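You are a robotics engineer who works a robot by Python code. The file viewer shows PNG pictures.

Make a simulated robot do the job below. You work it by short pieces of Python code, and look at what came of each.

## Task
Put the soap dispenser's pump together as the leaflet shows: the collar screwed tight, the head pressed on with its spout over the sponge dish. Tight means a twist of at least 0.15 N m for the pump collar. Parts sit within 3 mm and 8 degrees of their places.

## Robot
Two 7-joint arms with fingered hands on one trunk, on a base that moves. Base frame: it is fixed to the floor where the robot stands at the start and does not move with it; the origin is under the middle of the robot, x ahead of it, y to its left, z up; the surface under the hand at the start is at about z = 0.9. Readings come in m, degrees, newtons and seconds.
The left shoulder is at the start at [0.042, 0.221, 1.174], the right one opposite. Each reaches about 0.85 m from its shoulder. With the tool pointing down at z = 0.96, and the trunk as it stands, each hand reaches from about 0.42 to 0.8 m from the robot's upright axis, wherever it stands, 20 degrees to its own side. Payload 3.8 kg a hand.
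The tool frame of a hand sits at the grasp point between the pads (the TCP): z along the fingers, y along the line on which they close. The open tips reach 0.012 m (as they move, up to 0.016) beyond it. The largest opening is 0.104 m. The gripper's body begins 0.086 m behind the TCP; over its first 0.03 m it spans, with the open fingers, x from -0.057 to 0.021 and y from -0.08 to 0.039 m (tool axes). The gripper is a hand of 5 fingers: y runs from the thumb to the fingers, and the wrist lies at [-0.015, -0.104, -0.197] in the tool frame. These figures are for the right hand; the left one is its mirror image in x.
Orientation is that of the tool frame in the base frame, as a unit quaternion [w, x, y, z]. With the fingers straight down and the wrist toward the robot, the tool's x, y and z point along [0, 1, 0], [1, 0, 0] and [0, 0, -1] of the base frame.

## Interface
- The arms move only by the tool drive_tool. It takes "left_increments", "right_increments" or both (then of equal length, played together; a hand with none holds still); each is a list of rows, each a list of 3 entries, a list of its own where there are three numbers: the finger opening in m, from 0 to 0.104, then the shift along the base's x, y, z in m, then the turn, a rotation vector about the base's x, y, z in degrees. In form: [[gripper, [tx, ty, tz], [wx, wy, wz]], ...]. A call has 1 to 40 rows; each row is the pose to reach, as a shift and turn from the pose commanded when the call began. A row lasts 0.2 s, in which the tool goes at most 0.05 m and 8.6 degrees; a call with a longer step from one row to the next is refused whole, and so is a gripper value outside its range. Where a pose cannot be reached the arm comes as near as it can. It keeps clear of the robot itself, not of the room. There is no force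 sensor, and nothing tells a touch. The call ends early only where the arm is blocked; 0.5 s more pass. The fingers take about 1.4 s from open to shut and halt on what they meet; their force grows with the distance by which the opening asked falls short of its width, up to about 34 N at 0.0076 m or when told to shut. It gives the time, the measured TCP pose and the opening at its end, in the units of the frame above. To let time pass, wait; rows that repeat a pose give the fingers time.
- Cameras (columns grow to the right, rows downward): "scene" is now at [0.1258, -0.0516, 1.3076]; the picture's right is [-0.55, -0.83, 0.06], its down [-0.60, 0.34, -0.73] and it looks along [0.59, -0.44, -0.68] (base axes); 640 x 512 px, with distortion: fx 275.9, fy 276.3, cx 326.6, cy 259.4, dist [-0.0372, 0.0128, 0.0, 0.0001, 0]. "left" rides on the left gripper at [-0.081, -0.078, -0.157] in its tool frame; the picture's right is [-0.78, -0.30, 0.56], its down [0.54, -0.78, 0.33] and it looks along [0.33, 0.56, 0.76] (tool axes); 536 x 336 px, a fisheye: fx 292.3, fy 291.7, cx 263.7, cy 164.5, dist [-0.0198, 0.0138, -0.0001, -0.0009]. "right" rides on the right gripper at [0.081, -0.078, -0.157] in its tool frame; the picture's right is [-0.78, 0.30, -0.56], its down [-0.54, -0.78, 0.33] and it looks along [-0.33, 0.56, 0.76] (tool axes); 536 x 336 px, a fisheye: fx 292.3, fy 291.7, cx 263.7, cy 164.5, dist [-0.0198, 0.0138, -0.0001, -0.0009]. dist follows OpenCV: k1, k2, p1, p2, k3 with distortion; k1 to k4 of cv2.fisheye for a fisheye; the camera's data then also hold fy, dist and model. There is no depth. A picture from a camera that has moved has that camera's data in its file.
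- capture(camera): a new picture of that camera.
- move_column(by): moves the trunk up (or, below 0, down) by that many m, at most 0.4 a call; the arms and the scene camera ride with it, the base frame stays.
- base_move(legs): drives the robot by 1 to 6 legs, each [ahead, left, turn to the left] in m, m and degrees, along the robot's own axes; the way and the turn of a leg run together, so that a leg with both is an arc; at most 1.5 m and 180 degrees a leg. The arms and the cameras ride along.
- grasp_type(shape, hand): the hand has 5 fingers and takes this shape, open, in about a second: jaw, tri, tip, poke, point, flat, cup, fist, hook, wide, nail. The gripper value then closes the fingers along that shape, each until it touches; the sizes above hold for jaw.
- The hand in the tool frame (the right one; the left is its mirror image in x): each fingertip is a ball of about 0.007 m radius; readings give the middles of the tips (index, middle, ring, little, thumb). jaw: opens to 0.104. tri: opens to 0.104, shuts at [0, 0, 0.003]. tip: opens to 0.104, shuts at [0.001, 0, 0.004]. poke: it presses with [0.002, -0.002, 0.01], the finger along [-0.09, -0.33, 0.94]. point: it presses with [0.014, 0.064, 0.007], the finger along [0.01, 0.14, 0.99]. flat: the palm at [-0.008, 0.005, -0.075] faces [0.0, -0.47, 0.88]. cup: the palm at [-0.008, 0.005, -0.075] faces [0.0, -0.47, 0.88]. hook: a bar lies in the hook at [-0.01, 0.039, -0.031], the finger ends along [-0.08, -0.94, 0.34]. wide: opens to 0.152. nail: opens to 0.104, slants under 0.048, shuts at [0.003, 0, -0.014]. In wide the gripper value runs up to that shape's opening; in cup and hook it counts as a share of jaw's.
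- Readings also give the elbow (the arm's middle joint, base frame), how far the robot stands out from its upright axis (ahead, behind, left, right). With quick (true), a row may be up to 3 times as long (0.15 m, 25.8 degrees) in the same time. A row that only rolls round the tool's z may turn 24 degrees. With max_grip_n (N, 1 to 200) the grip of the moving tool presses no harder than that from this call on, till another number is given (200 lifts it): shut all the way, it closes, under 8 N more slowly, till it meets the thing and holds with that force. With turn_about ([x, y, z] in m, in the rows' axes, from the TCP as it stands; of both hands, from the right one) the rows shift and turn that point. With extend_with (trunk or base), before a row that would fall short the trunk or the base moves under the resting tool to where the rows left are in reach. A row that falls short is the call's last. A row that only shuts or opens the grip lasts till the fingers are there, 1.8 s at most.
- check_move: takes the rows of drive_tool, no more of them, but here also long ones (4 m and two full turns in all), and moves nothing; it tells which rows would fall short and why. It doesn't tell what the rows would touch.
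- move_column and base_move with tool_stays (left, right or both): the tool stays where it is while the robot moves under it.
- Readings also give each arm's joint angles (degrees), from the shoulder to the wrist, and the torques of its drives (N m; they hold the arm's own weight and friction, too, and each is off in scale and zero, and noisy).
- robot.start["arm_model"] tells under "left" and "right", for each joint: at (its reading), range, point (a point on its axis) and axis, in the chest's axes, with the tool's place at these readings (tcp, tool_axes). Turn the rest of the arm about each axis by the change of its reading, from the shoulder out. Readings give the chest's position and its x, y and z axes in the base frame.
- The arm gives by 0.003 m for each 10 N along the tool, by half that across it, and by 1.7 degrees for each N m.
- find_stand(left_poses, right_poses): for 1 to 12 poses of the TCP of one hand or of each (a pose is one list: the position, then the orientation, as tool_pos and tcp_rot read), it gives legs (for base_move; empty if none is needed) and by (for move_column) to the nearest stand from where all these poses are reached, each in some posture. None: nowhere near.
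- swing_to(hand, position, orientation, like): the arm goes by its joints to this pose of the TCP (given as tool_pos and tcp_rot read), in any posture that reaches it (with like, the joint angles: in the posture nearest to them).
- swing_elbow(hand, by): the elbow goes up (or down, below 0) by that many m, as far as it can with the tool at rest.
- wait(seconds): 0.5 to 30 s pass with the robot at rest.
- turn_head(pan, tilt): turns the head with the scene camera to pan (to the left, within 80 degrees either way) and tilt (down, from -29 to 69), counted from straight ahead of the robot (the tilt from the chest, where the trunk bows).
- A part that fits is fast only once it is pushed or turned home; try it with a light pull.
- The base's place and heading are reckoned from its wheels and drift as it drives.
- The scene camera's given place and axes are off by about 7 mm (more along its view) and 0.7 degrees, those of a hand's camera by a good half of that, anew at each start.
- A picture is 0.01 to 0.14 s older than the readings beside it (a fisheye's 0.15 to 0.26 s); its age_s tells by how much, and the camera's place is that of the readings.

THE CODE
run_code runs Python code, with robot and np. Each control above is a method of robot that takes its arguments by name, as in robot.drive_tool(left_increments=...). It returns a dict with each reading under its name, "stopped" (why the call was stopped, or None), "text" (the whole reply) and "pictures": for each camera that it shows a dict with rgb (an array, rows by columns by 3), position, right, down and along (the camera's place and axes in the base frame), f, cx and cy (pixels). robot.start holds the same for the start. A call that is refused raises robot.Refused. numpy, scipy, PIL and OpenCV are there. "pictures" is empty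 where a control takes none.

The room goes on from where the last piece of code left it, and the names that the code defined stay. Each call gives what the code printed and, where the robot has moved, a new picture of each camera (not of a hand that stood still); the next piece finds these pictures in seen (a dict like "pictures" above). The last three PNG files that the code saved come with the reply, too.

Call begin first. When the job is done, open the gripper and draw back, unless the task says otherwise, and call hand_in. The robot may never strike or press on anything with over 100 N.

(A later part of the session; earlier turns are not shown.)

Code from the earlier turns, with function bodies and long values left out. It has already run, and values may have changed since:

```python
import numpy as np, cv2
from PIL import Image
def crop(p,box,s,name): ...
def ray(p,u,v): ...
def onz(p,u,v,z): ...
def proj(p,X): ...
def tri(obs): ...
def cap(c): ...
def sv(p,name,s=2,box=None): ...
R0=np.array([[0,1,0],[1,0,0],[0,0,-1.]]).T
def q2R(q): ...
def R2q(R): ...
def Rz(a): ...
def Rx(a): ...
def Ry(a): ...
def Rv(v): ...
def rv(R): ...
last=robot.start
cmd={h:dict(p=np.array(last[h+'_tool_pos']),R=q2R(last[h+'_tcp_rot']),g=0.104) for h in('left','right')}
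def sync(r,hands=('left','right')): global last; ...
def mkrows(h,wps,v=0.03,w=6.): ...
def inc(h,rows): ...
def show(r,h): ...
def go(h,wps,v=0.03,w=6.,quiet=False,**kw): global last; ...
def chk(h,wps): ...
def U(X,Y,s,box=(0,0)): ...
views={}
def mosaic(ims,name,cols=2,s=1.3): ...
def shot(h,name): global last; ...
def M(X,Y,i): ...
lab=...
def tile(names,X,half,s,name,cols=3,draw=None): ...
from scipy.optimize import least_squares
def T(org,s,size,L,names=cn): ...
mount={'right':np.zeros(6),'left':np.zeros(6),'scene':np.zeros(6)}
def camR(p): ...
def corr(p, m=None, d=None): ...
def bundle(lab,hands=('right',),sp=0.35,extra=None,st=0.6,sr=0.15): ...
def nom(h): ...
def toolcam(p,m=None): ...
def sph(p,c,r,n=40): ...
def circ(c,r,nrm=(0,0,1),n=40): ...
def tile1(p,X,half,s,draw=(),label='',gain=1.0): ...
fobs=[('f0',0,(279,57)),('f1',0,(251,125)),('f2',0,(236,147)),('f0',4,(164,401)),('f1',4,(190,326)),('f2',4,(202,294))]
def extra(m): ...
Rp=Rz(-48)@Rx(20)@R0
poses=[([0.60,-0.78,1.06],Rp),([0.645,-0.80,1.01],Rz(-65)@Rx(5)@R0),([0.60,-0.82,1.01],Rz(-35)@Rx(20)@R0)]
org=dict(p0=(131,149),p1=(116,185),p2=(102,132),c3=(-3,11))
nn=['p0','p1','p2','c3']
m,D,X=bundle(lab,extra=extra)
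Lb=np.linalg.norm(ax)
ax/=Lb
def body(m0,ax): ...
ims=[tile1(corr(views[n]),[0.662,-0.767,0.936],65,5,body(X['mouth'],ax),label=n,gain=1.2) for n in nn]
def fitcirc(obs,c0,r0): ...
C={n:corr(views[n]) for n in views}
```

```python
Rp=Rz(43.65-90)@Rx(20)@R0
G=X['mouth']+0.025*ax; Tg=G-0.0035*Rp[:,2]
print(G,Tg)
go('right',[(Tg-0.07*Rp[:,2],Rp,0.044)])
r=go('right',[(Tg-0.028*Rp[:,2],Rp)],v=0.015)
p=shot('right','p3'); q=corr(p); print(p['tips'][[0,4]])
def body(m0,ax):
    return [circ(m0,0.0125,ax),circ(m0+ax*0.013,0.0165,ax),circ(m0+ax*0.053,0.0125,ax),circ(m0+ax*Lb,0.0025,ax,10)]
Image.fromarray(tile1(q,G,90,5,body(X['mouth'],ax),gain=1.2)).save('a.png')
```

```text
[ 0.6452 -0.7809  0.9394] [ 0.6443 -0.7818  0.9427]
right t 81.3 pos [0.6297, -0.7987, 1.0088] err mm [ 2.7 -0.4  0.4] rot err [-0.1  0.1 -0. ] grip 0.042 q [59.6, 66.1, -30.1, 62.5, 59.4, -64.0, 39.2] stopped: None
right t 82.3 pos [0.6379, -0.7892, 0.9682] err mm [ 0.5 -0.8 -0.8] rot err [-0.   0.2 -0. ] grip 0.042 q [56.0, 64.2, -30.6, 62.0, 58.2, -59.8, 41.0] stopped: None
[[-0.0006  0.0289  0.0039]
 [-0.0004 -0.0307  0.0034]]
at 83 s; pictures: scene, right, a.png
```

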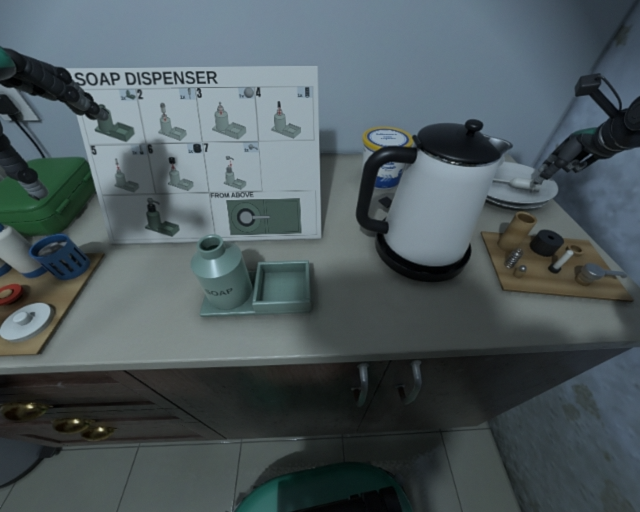

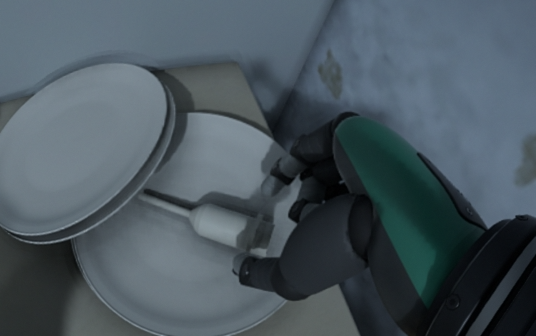

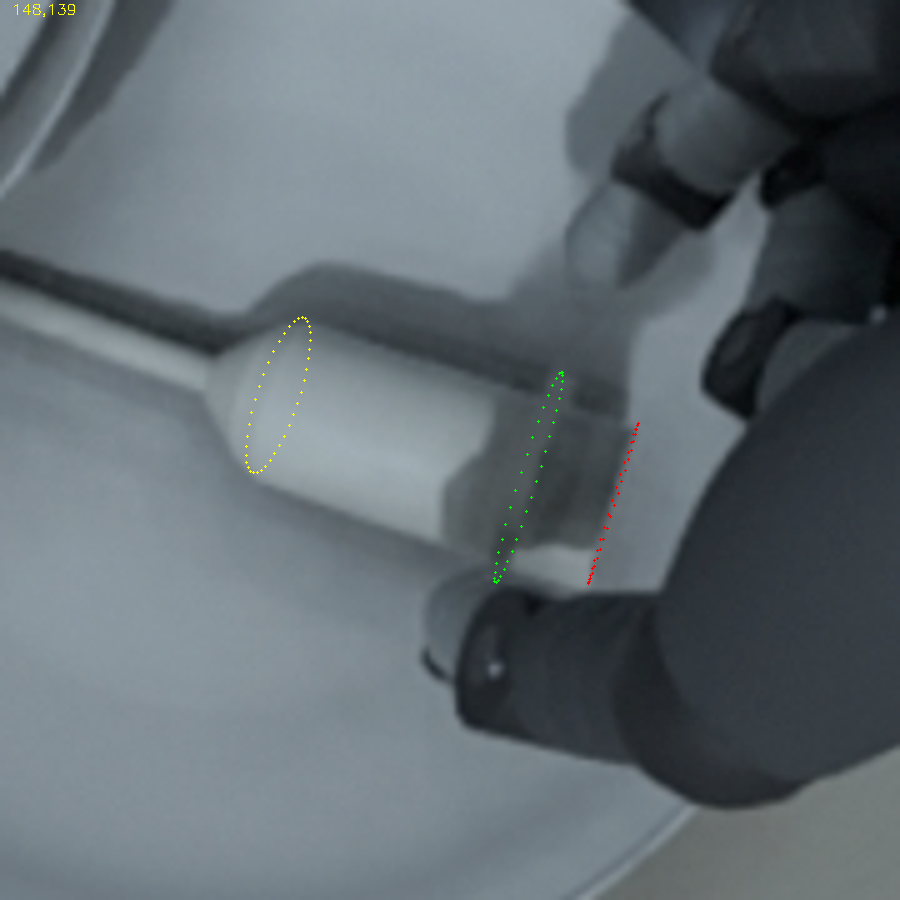

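```python
r=go('right',[(Tg,Rp)],v=0.007)
r=go('right',[(None,None,0.032),(None,None,0.0),(None,),(None,)],max_grip_n=14)
p=shot('right','p4'); q=corr(p); print(p['tips'][[0,4]],last['right_grip_width'])
Image.fromarray(tile1(q,G,90,5,body(X['mouth'],ax),gain=1.3)).save('a.png')
```

```text
right t 84.1 pos [0.6461, -0.7833, 0.9448] err mm [ 1.8 -1.5  2.1] rot err [-0.   0.2 -0. ] grip 0.042 q [54.9, 61.7, -31.3, 59.9, 56.8, -56.9, 41.3] stopped: None
right t 86.5 pos [0.6468, -0.7843, 0.9446] err mm [ 2.5 -2.5  1.9] rot err [-0.1  0.1 -0. ] grip 0.021 q [54.9, 61.8, -31.3, 59.9, 56.8, -57.0, 41.4] stopped: None
[[ 0.0016  0.0157  0.0043]
 [ 0.     -0.0177  0.0034]] 0.021
at 87 s; pictures: scene, right, a.png
```

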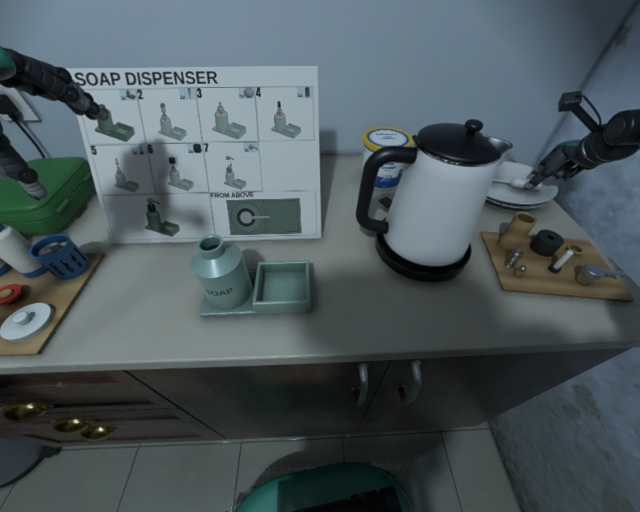

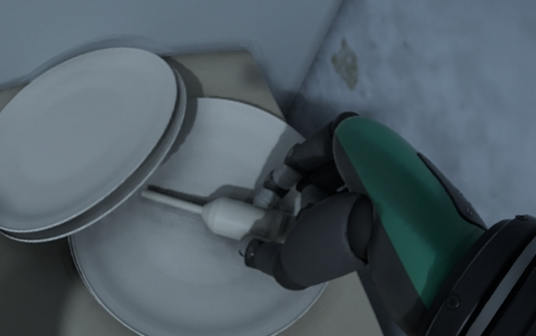

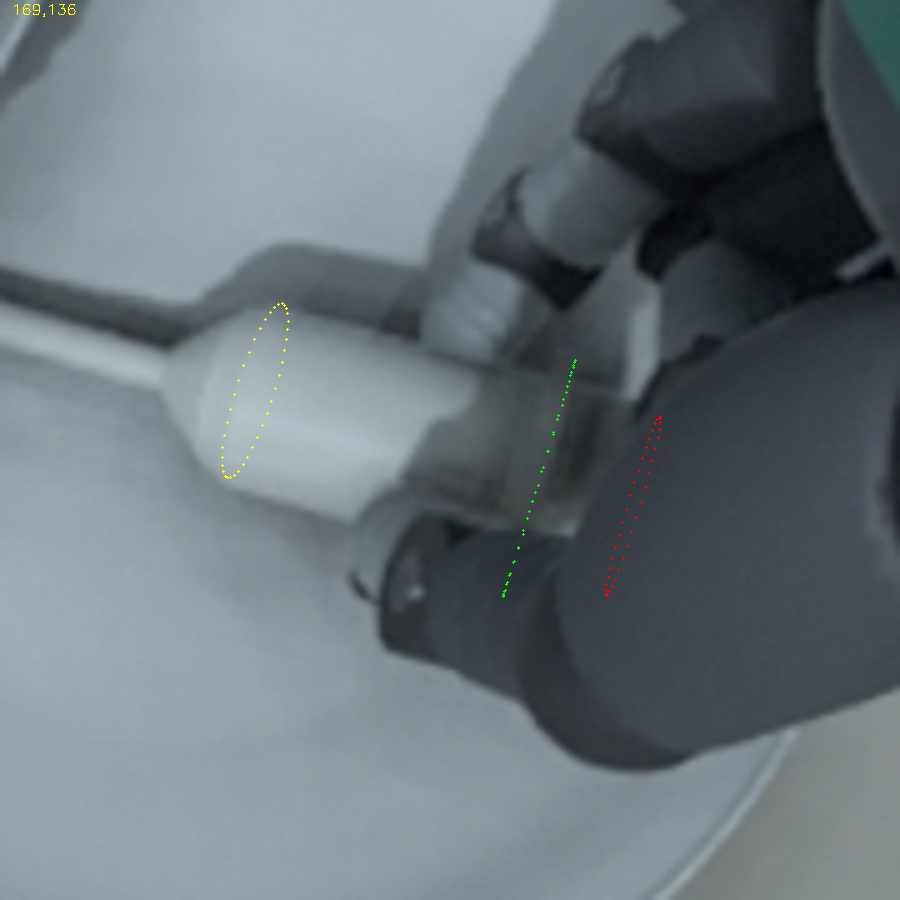

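```python
p0=cmd['right']['p'].copy(); hb=-np.array([ax[0],ax[1],0]);hb/=np.linalg.norm(hb)
r=go('right',[(p0+[0,0,0.006]+hb*0.003,),(p0+[0,0,0.018]+hb*0.032,)],v=0.006)
p=shot('right','p5'); sv(p,'a.png',2)
r=go('right',[(p0+[0,0,0.11]+hb*0.05,)],v=0.015)
p=shot('right','p6'); print(p['tips'][[0,4]],last['right_grip_width'])
```

```text
right t 89.0 pos [0.6242, -0.8042, 0.9607] err mm [ 3.  -0.3  0. ] rot err [-0.1  0.1 -0. ] grip 0.0203 q [52.3, 66.4, -28.9, 62.2, 60.9, -57.9, 39.2] stopped: None
right t 91.3 pos [0.6117, -0.8156, 1.0518] err mm [ 3.5  0.7 -0.9] rot err [-0.1  0.1 -0. ] grip 0.0202 q [64.8, 68.6, -29.9, 62.0, 61.2, -69.0, 36.1] stopped: None
[[ 0.0019  0.0149  0.0042]
 [ 0.0014 -0.0156  0.0023]] 0.0202
at 92 s; pictures: scene, right, a.png
```

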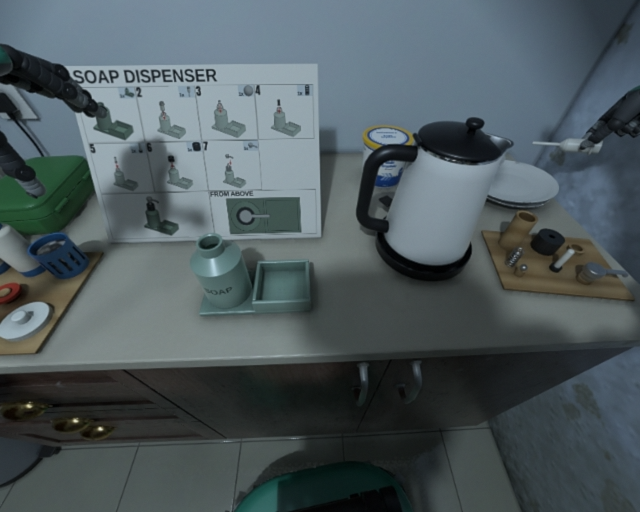

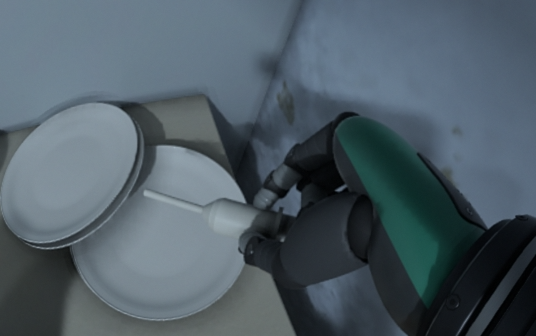

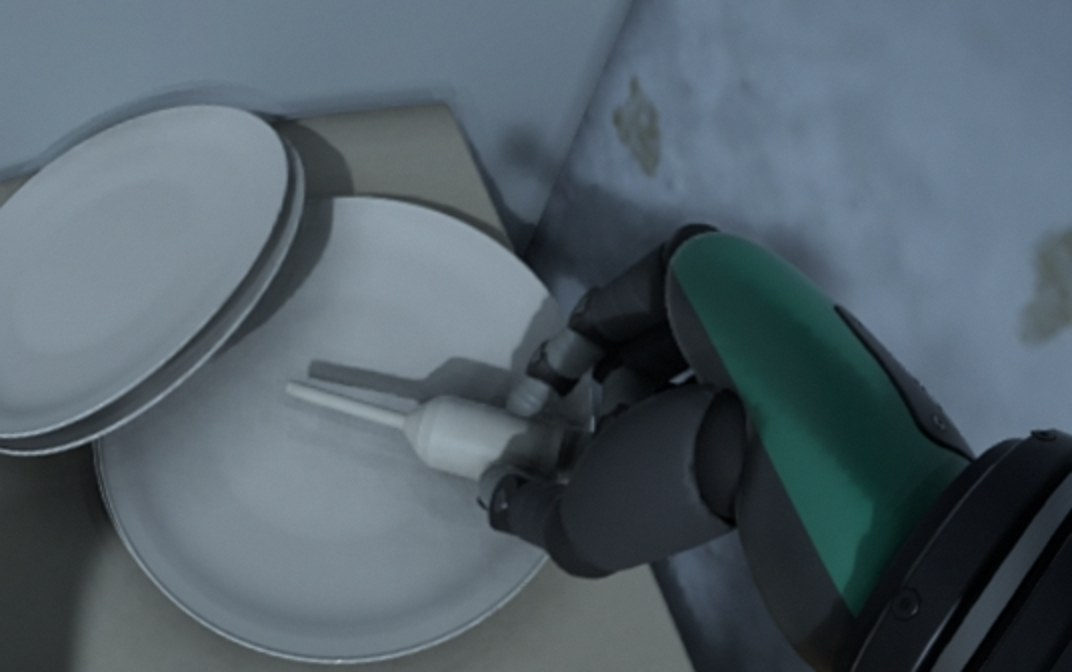

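```python
robot.wait(seconds=3); p=shot('right','p7'); print(p['tips'][[0,4]],last['right_grip_width'])
ims=[tile1(views[n],(220,215),85,4,label=n,gain=1.3) for n in('p4','p5','p6','p7')]
mosaic(ims,'a.png',2,1)
s=cap('scene'); sv(s,'b.png',8,(520,100,640,190))
```

```text
[[ 0.0019  0.0149  0.0042]
 [ 0.0019 -0.0152  0.0016]] 0.0196
at 95 s; pictures: scene, a.png, b.png
```

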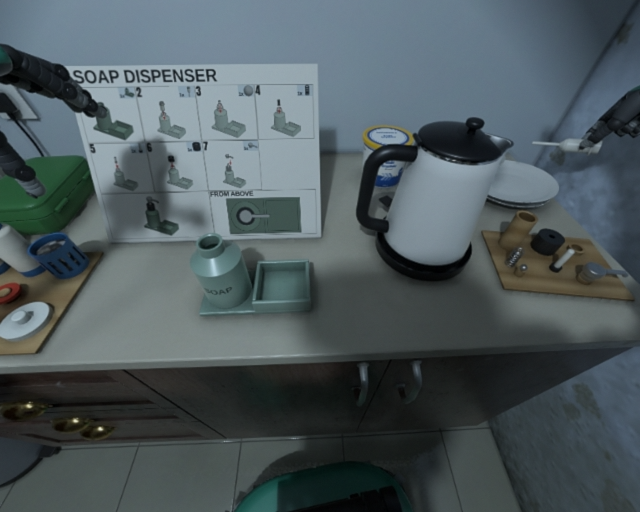

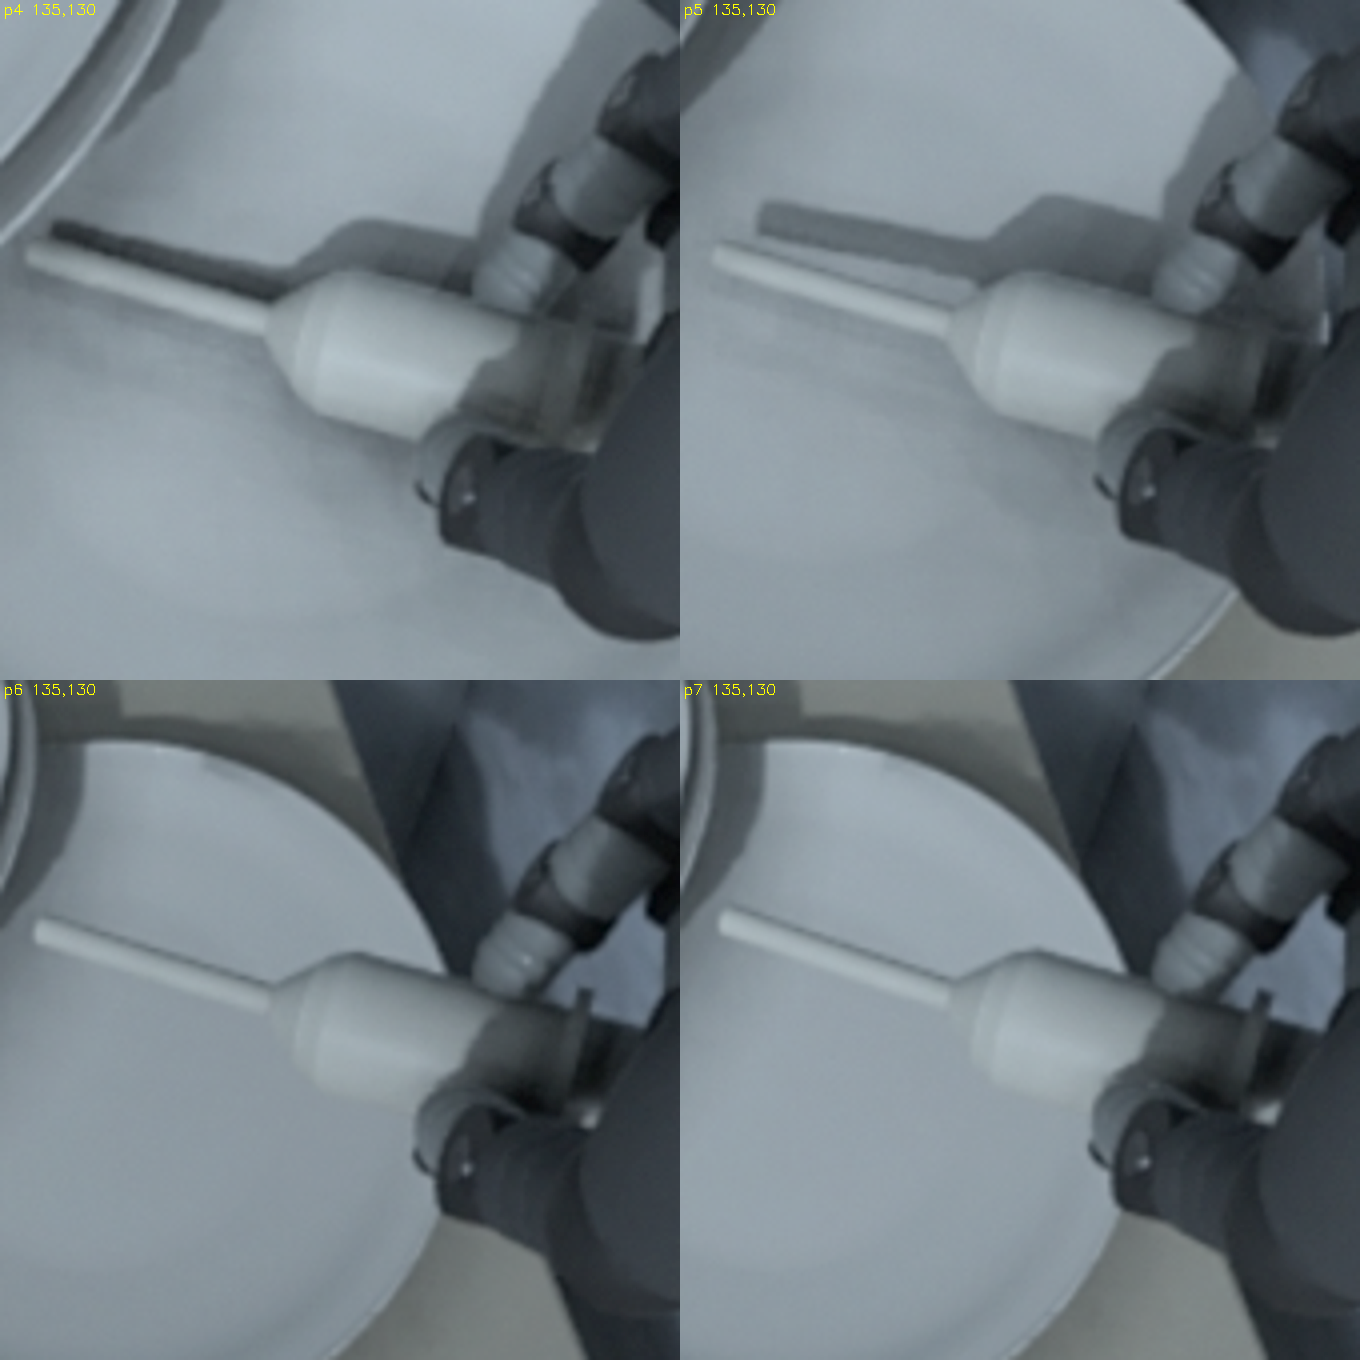

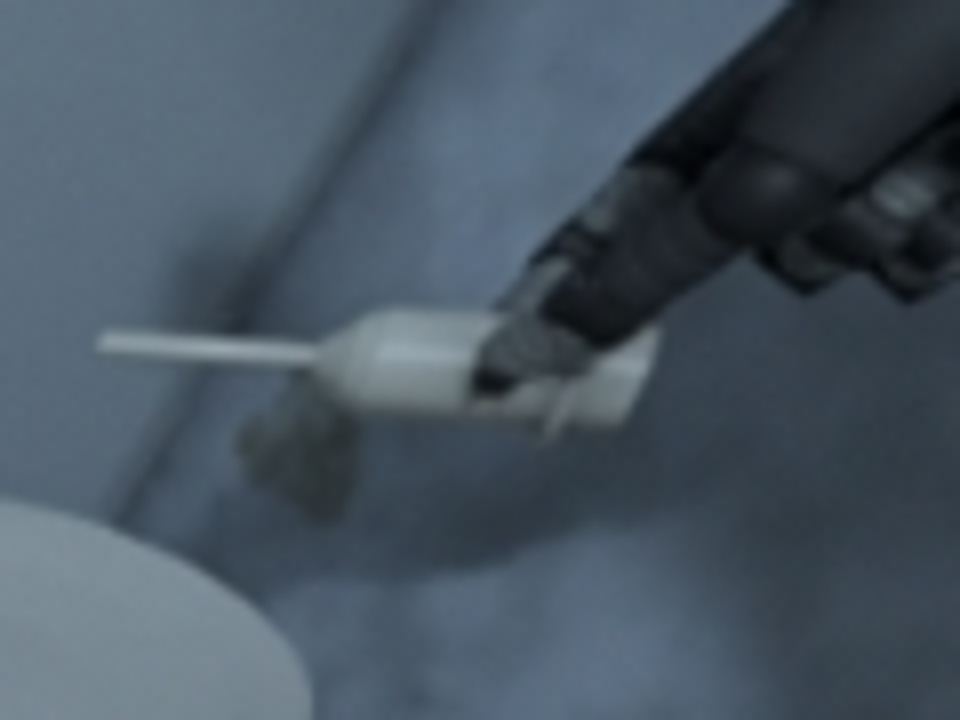

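```python
r=go('right',[(p0+[0,0,0.02]+hb*0.032,)],v=0.025,quiet=True)
r=go('right',[(p0+[0,0,0.008]+hb*0.008,),(p0+[0,0,0.002]+hb*0.006,)],v=0.008)
p=shot('right','p8'); print(p['tips'][[0,4]],last['right_grip_width'])
r=go('right',[(None,None,0.028),(None,None,0.034),(None,None,0.042),(None,)])
robot.wait(seconds=1)
p=shot('right','p9')
ims=[tile1(views[n],(220,215),85,4,label=n,gain=1.3) for n in('p8','p9')]
mosaic(ims,'a.png',2,1)
```

```text
right t 98.6 pos [0.6418, -0.7849, 0.9445] err mm [ 1.8  1.  -0.2] rot err [-0.1  0.1 -0. ] grip 0.0 q [54.2, 63.4, -31.6, 61.3, 58.1, -56.8, 41.8] stopped: None
[[ 0.0008  0.0048  0.0045]
 [-0.0008 -0.0039  0.0023]] 0.0
right t 101.2 pos [0.6417, -0.7849, 0.9445] err mm [ 1.7  1.  -0.2] rot err [-0.1  0.1 -0. ] grip 0.0413 q [54.2, 63.4, -31.6, 61.4, 58.1, -56.8, 41.8] stopped: None
at 103 s; pictures: scene, right, a.png
```

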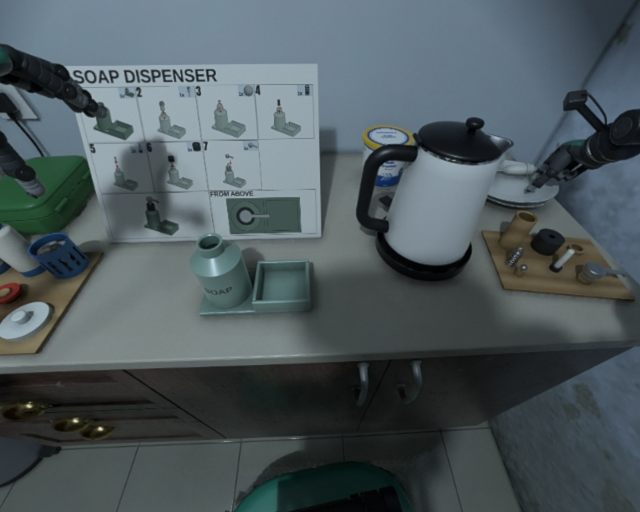

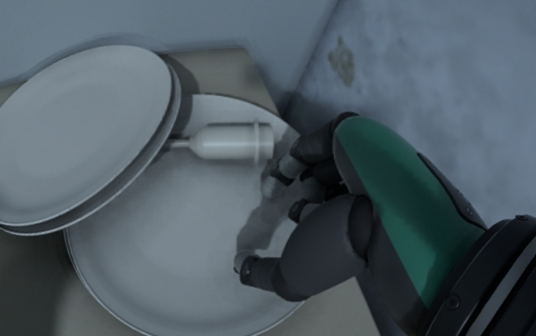

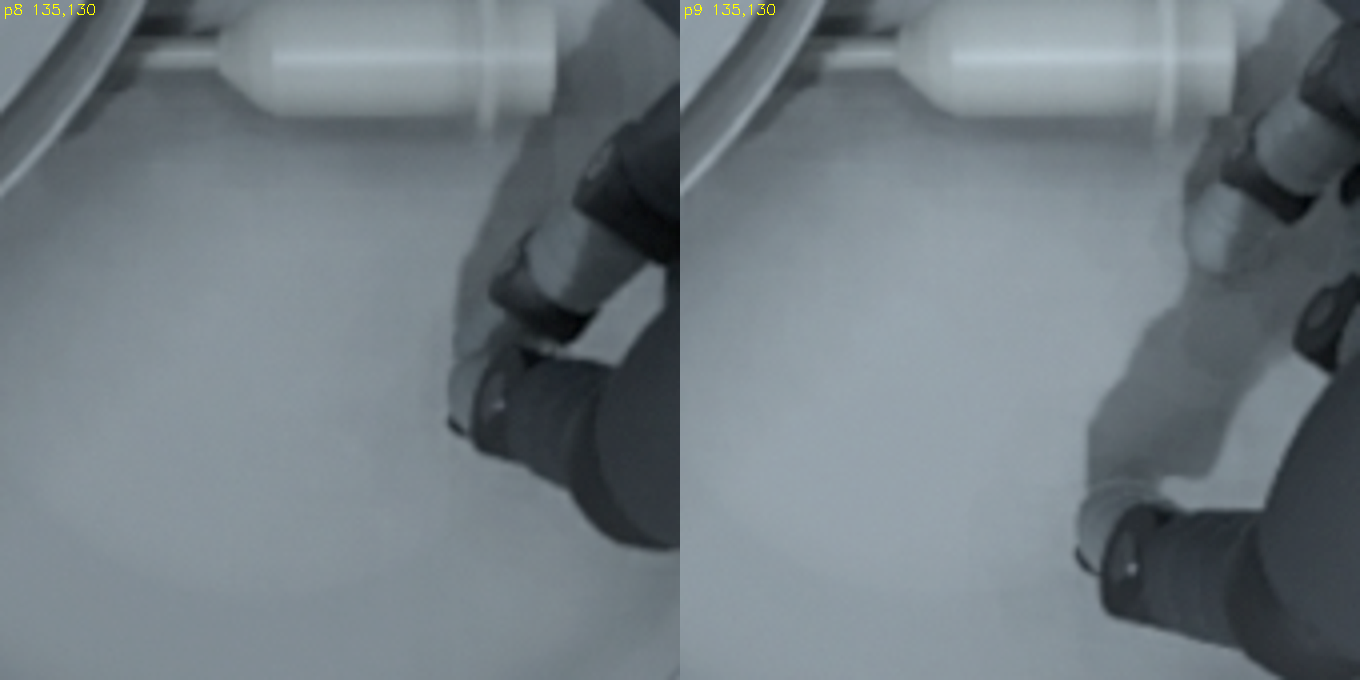

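```python
r=go('right',[(cmd['right']['p']+[0,0,0.05],)],v=0.015)
shot('right','q0')
poses=[([0.64,-0.83,1.00],Rz(-40)@Rx(30)@R0),([0.67,-0.81,1.01],Rz(-70)@Rx(10)@R0)]
chk('right',poses)
for i,(p,R) in enumerate(poses):
    r=go('right',[(p,R)]); print(r['right_elbow'])
    if r['stopped']: break
    shot('right','q%d'%(i+1))
nn=['p9','q0','q1','q2']
ims=[tile1(corr(views[n]),[0.70,-0.79,0.936],65,5,label=n,gain=1.2) for n in nn]
mosaic(ims,'a.png',2,1)
```

```text
right t 103.9 pos [0.6431, -0.7856, 0.9942] err mm [ 3.1  0.3 -0.5] rot err [-0.1  0.1 -0. ] grip 0.0413 q [60.0, 63.5, -30.7, 61.7, 57.1, -63.3, 40.5] stopped: None
every row is in reach
right fingertips at the last pose, as now bent (base frame): [[0.682, -0.836, 1.006], [0.656, -0.812, 1.055], [0.638, -0.815, 1.06], [0.625, -0.819, 1.065], [0.663, -0.784, 1.007]]
right t 105.3 pos [0.6418, -0.8306, 1.0018] err mm [ 1.8 -0.6  1.8] rot err [-0.2 -0.   0. ] grip 0.0413 q [67.1, 59.0, -24.3, 39.8, 70.5, -60.2, 14.3] stopped: None
[0.2274, -0.6561, 1.1171]
right t 107.4 pos [0.6714, -0.8094, 1.0118] err mm [1.4 0.6 1.8] rot err [-0.1  0.1 -0.4] grip 0.0413 q [83.8, 47.6, -46.6, 38.5, 32.3, -74.0, 58.0] stopped: None
[0.2882, -0.6138, 1.1438]
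at 108 s; pictures: scene, right, a.png
```

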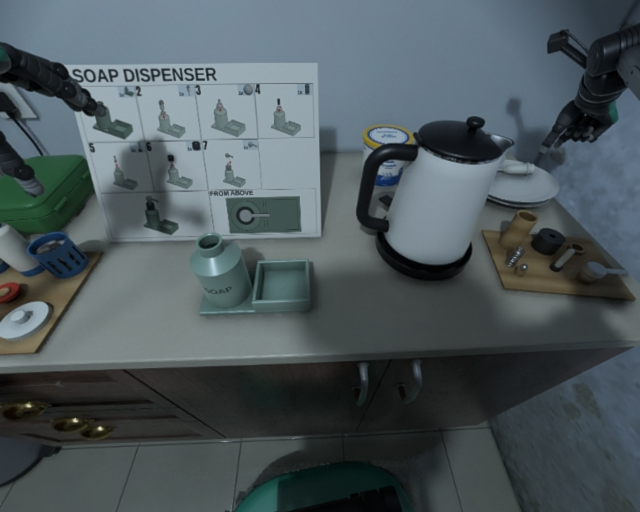

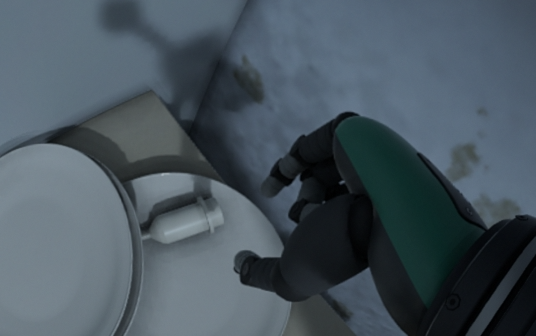

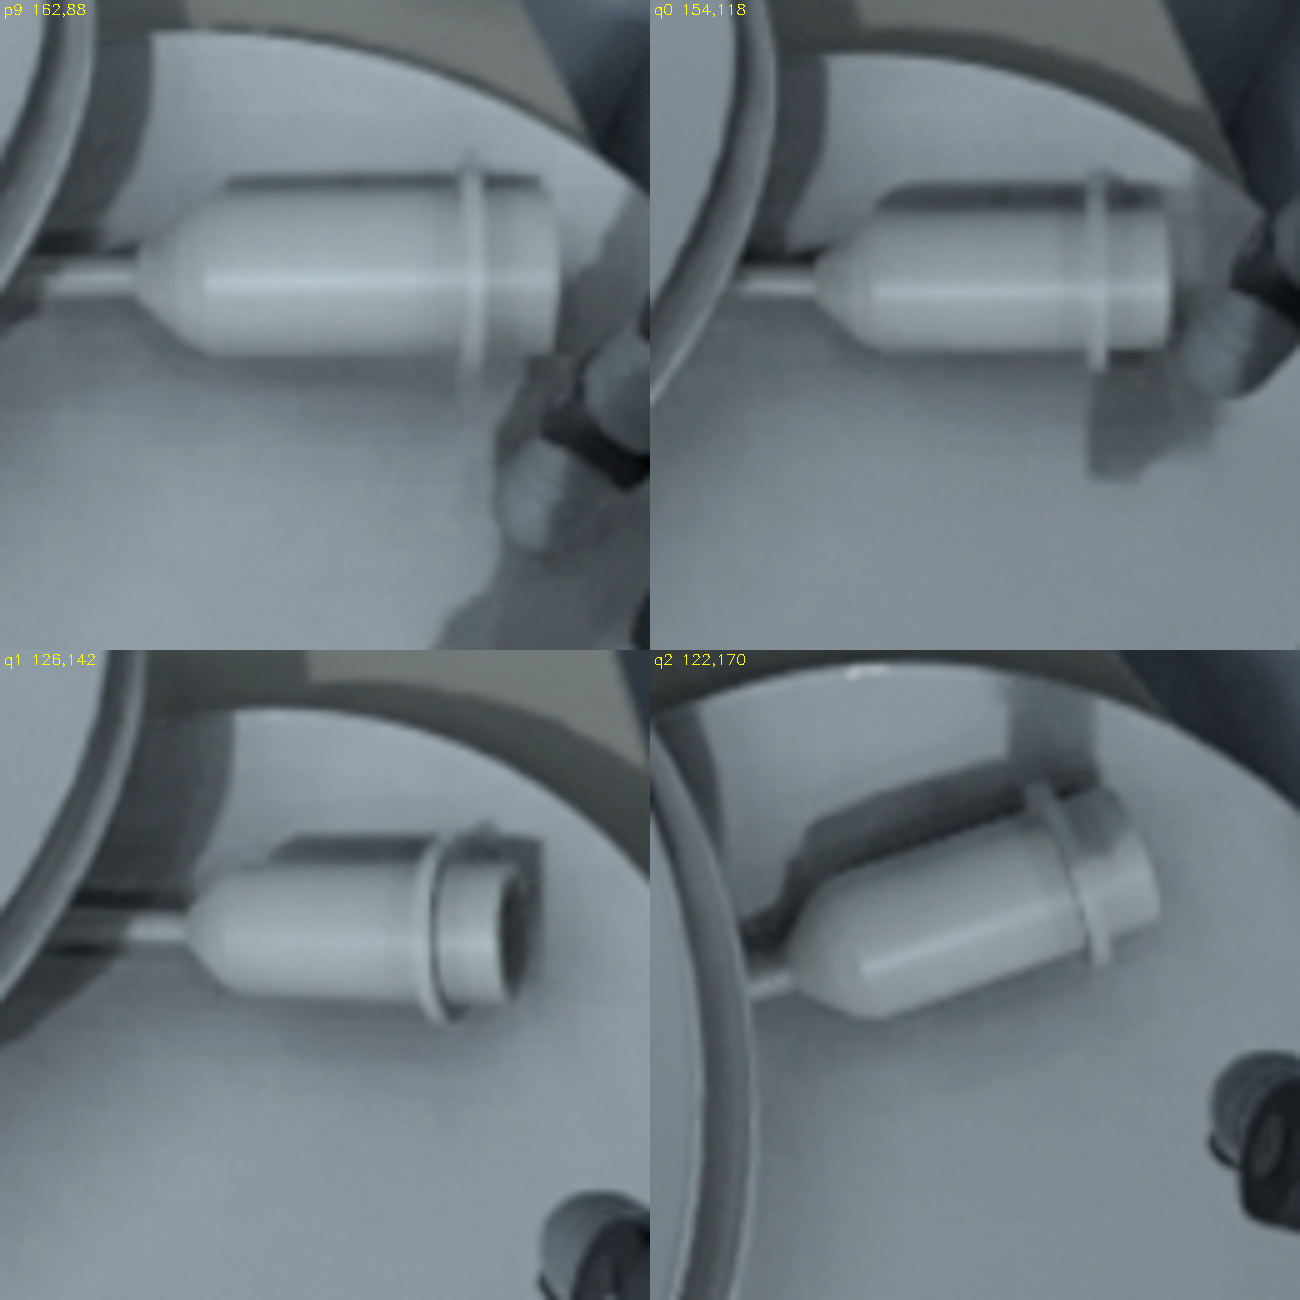

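```python
r=go('right',[([0.60,-0.81,1.03],Rz(-40)@Ry(-15)@R0),([0.57,-0.82,0.995],Rz(-28)@Ry(-38)@R0)]); print(r['right_elbow'])
p=shot('right','q3')
Image.fromarray(tile1(corr(p),[0.70,-0.79,0.936],65,7,label='q3',gain=1.2)).save('a.png')
```

```text
right t 110.6 pos [0.5698, -0.8195, 0.9968] err mm [-0.2  0.5  1.8] rot err [ 0.2 -0.1  0. ] grip 0.0413 q [47.9, 98.6, -60.6, 96.8, -0.8, -26.2, 103.6] stopped: None
[0.0721, -0.704, 1.1947]
at 111 s; pictures: scene, right, a.png
```

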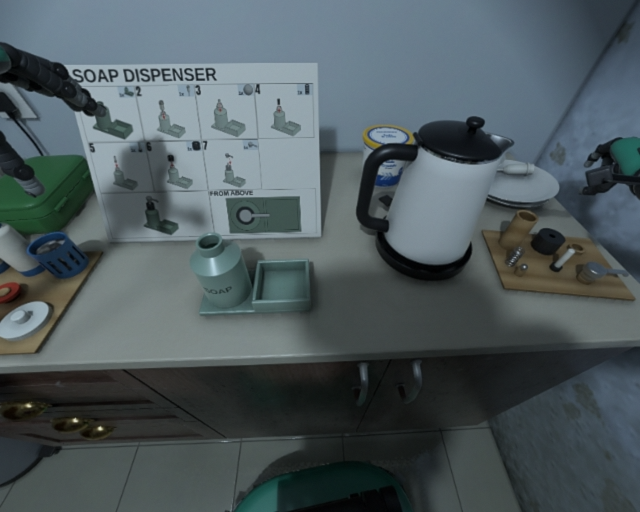

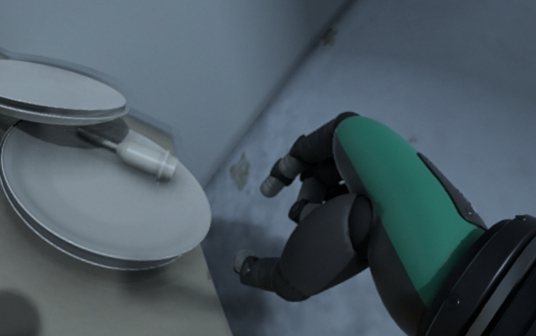

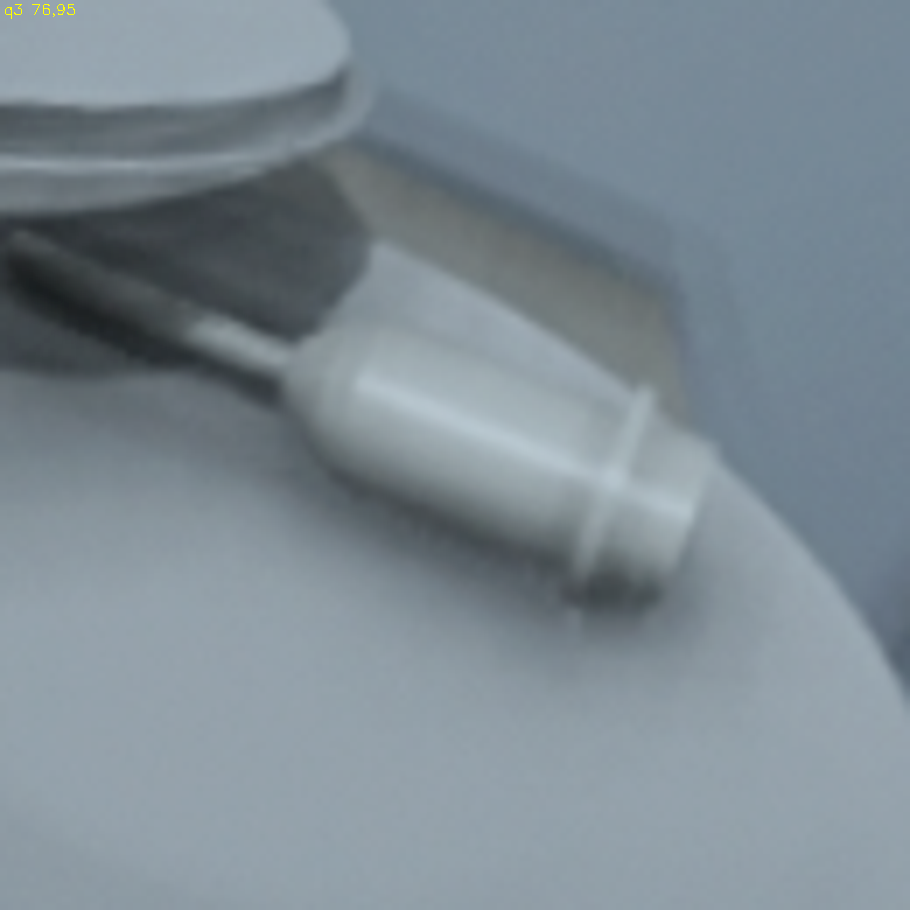

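```python
org=dict(p9=(162,88),q0=(154,118),q1=(126,142),q2=(122,170)); nn=['p9','q0','q1','q2']
lab['flange2']=T(org,5,650,[(472,268),(1098,276),(440,931),(1068,874)],nn); lab['flange2']['q3']=U(606,497,7,(76,95))
lab['joint2']=T(org,5,650,[(137,276),(815,281),(187,929),(789,977)],nn); lab['joint2']['q3']=U(287,366,7,(76,95))
lab['mouth2']=T(org,5,650,[(552,268),(1167,279),(513,932),(1135,851)],nn); lab['mouth2']['q3']=U(685,527,7,(76,95))
m,D,X=bundle(lab,extra=extra); mount['right']=m['right'].copy()
for n in D: views[n]['d']=D[n]
ax=X['joint2']-X['mouth2']; print(np.linalg.norm(ax)); ax/=np.linalg.norm(ax)
az=np.degrees(np.arctan2(ax[1],ax[0])); el=np.degrees(np.arcsin(ax[2])); print(ax,az,el)
ims=[tile1(corr(views[n]),[0.70,-0.79,0.936],65,5,body(X['mouth2'],ax),label=n,gain=1.2) for n in ['q3','q0','q1','q2']]
mosaic(ims,'a.png',2,1)
Rp=Rz(az-90)@Rx(el)@R0; print(Rp[:,0])
G=X['mouth2']+0.032*ax; print(G)
chk('right',[(G+[-0.03,0,0.08],Rp),(G,Rp)])
Rp2=Rz(az-90)@Rx(el)@Ry(-15)@R0
chk('right',[(G+[-0.03,0,0.08],Rp2),(G,Rp2)])
```

```text
right mount [ 1.   -0.86  2.51  0.28  0.02  0.6 ] +- [0.59 0.75 1.33 0.17 0.16 0.18]
c0 [-0.21 -0.19  0.22 -0.03  0.15 -0.05]
c1 [ 0.17 -0.44  0.08 -0.03  0.01 -0.08]
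c2 [ 0.47  0.2  -0.53 -0.04 -0.09  0.  ]
c3 [-0.95 -0.29 -0.03 -0.07  0.09 -0.06]
c4 [-0.15  0.27 -0.43  0.08 -0.12 -0.05]
c5 [ 0.31  0.15  0.54 -0.06  0.07  0.16]
p0 [ 0.   -0.09  0.25 -0.04 -0.02  0.03]
p1 [-0.06  0.19 -0.16  0.06  0.   -0.04]
p2 [ 0.26  0.17  0.04  0.05 -0.07  0.04]
p9 [-0.1   0.21 -0.13  0.07  0.02 -0.02]
q0 [ 0.22  0.09 -0.07  0.   -0.02  0.09]
q1 [ 0.01 -0.39  0.16 -0.1  -0.02 -0.03]
q2 [-0.1  -0.02 -0.28  0.03  0.01 -0.07]
q3 [-0.02  0.09  0.32 -0.03 -0.08  0.03]
hole [ 0.4741 -0.7009  0.9391] +- [0.6 0.7 1.1] rms px 0.18
stand [ 0.4932 -0.6346  0.9794] +- [0.7 0.8 1. ] rms px 0.57
ball [ 0.4222 -0.6093  0.9271] +- [0.7 0.9 1.1] rms px 0.09
head [ 0.3911 -0.7192  0.9373] +- [0.6 0.8 1.1] rms px 0.46
piston [ 0.4207 -0.6831  0.9576] +- [0.6 0.8 1. ] rms px 0.31
spring [ 0.4471 -0.6082  0.9439] +- [0.7 0.9 1. ] rms px 0.28
mouth [ 0.6275 -0.798   0.9443] +- [0.8 0.7 1.4] rms px 0.35
tubetip [ 0.7062 -0.723   0.9224] +- [1.2 0.9 1.6] rms px 0.41
flange [ 0.6368 -0.7897  0.9427] +- [0.7 0.8 1.6] rms px 0.39
joint [ 0.6734 -0.7552  0.9313] +- [0.8 0.8 1.8] rms px 0.49
flange2 [ 0.7008 -0.8145  0.9381] +- [0.8 0.7 1.3] rms px 0.28
joint2 [ 0.7223 -0.7679  0.9287] +- [0.9 0.7 1.4] rms px 0.25
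mouth2 [ 0.6952 -0.8258  0.9402] +- [0.8 0.8 1.3] rms px 0.23
0.06500029277336346
[ 0.417   0.8916 -0.1766] 64.93229906219008 -10.171536355246317
[ 0.417   0.8916 -0.1766]
[ 0.7086 -0.7973  0.9346]
right hand would fall short: row 2 (row 2: the arm is stretched; short by 0.051 m and 0.0 degrees; the last pose is in reach with the trunk moved by -0.05 m; with extend_with the robot looks for a place from which the rows are in reach)
right fingertips at the last pose, as now bent (base frame): [[0.736, -0.81, 0.931], [0.707, -0.795, 0.983], [0.698, -0.808, 0.993], [0.693, -0.817, 1.002], [0.685, -0.786, 0.932]]
every row is in reach
right fingertips at the last pose, as now bent (base frame): [[0.736, -0.809, 0.938], [0.696, -0.791, 0.98], [0.685, -0.803, 0.99], [0.678, -0.811, 0.998], [0.686, -0.788, 0.925]]
at 111 s; pictures: scene, a.png
```

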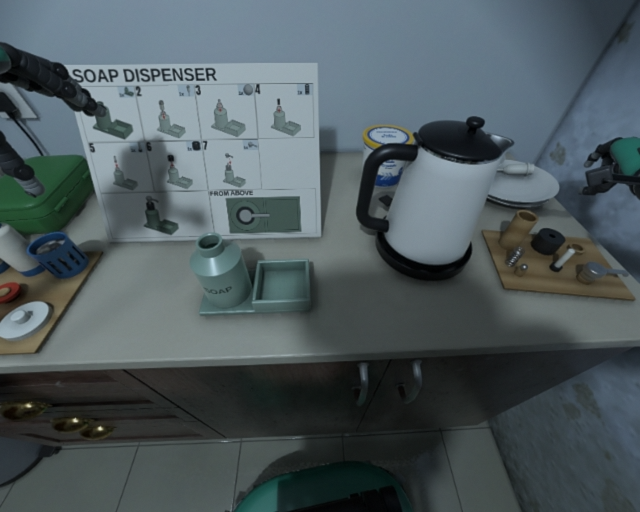

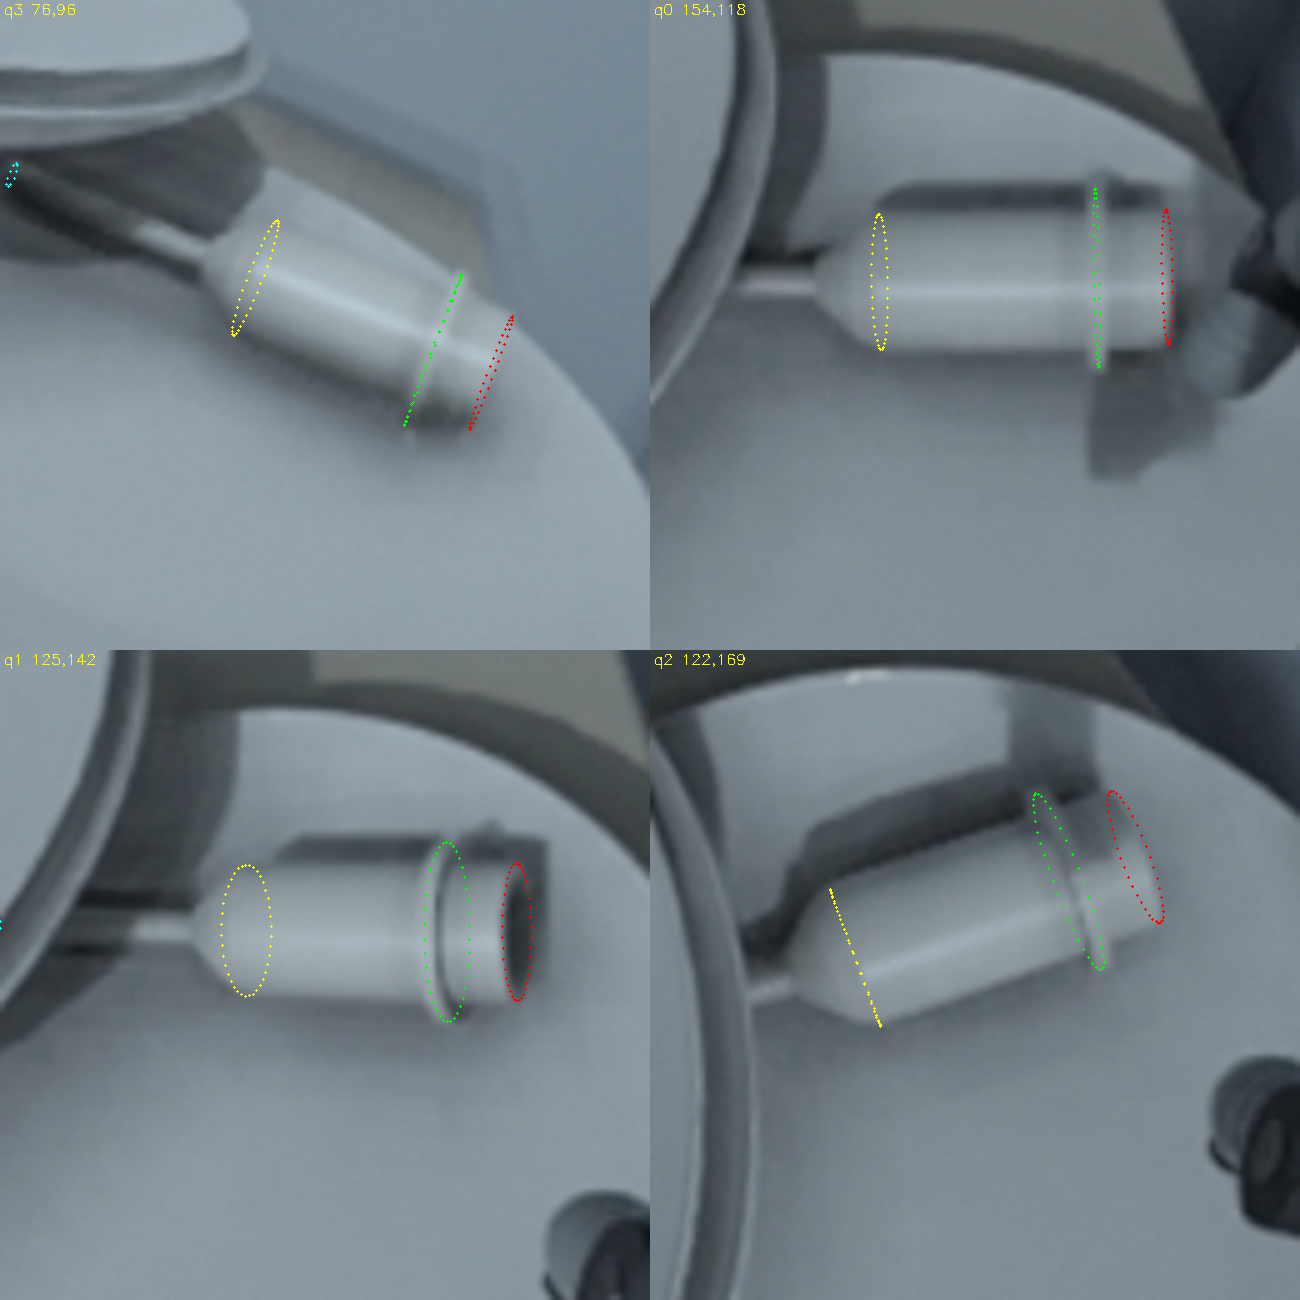

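```python
r=go('right',[([0.55,-0.78,1.08],Rz(-28)@Ry(-15)@R0),([0.47,-0.70,1.22],Rz(-15)@R0),([0.42,-0.45,1.25],Rz(0)@R0),([0.42,-0.28,1.2],Rz(10)@R0)])
print(r['right_elbow'])
r=go('left',[([0.47,0.12,1.16],Rz(-40)@Ry(-20)@R0)])
r=robot.grasp_type(shape='tri',hand='right'); cmd['right']['g']=0.104
r=go('right',[([0.43,-0.19,1.10],Rz(15)@R0,0.04)]); print(r['right_elbow'])
shot('right','b0')
```

```text
right t 116.8 pos [0.4237, -0.2779, 1.1989] err mm [ 3.7  2.1 -1.1] rot err [-0.1  0.1 -0. ] grip 0.0413 q [112.9, 45.7, -63.7, 123.2, 86.2, -101.5, 65.8] stopped: None
[0.2812, -0.6027, 1.2508]
left t 118.0 pos [0.4706, 0.1176, 1.1638] err mm [ 0.6 -2.4  3.8] rot err [ 0.1 -0.5  0.2] grip 0.1035 q [85.1, 98.6, -54.6, 117.8, 121.0, -55.6, -20.3] stopped: None
right t 120.8 pos [0.43, -0.1908, 1.0971] err mm [ 0.  -0.8 -2.9] rot err [-0.  -0.3  0.1] grip 0.0442 q [105.4, 34.3, -74.8, 125.6, 71.5, -92.9, 74.2] stopped: None
[0.3283, -0.5515, 1.2156]
at 121 s; pictures: scene, right, left
```

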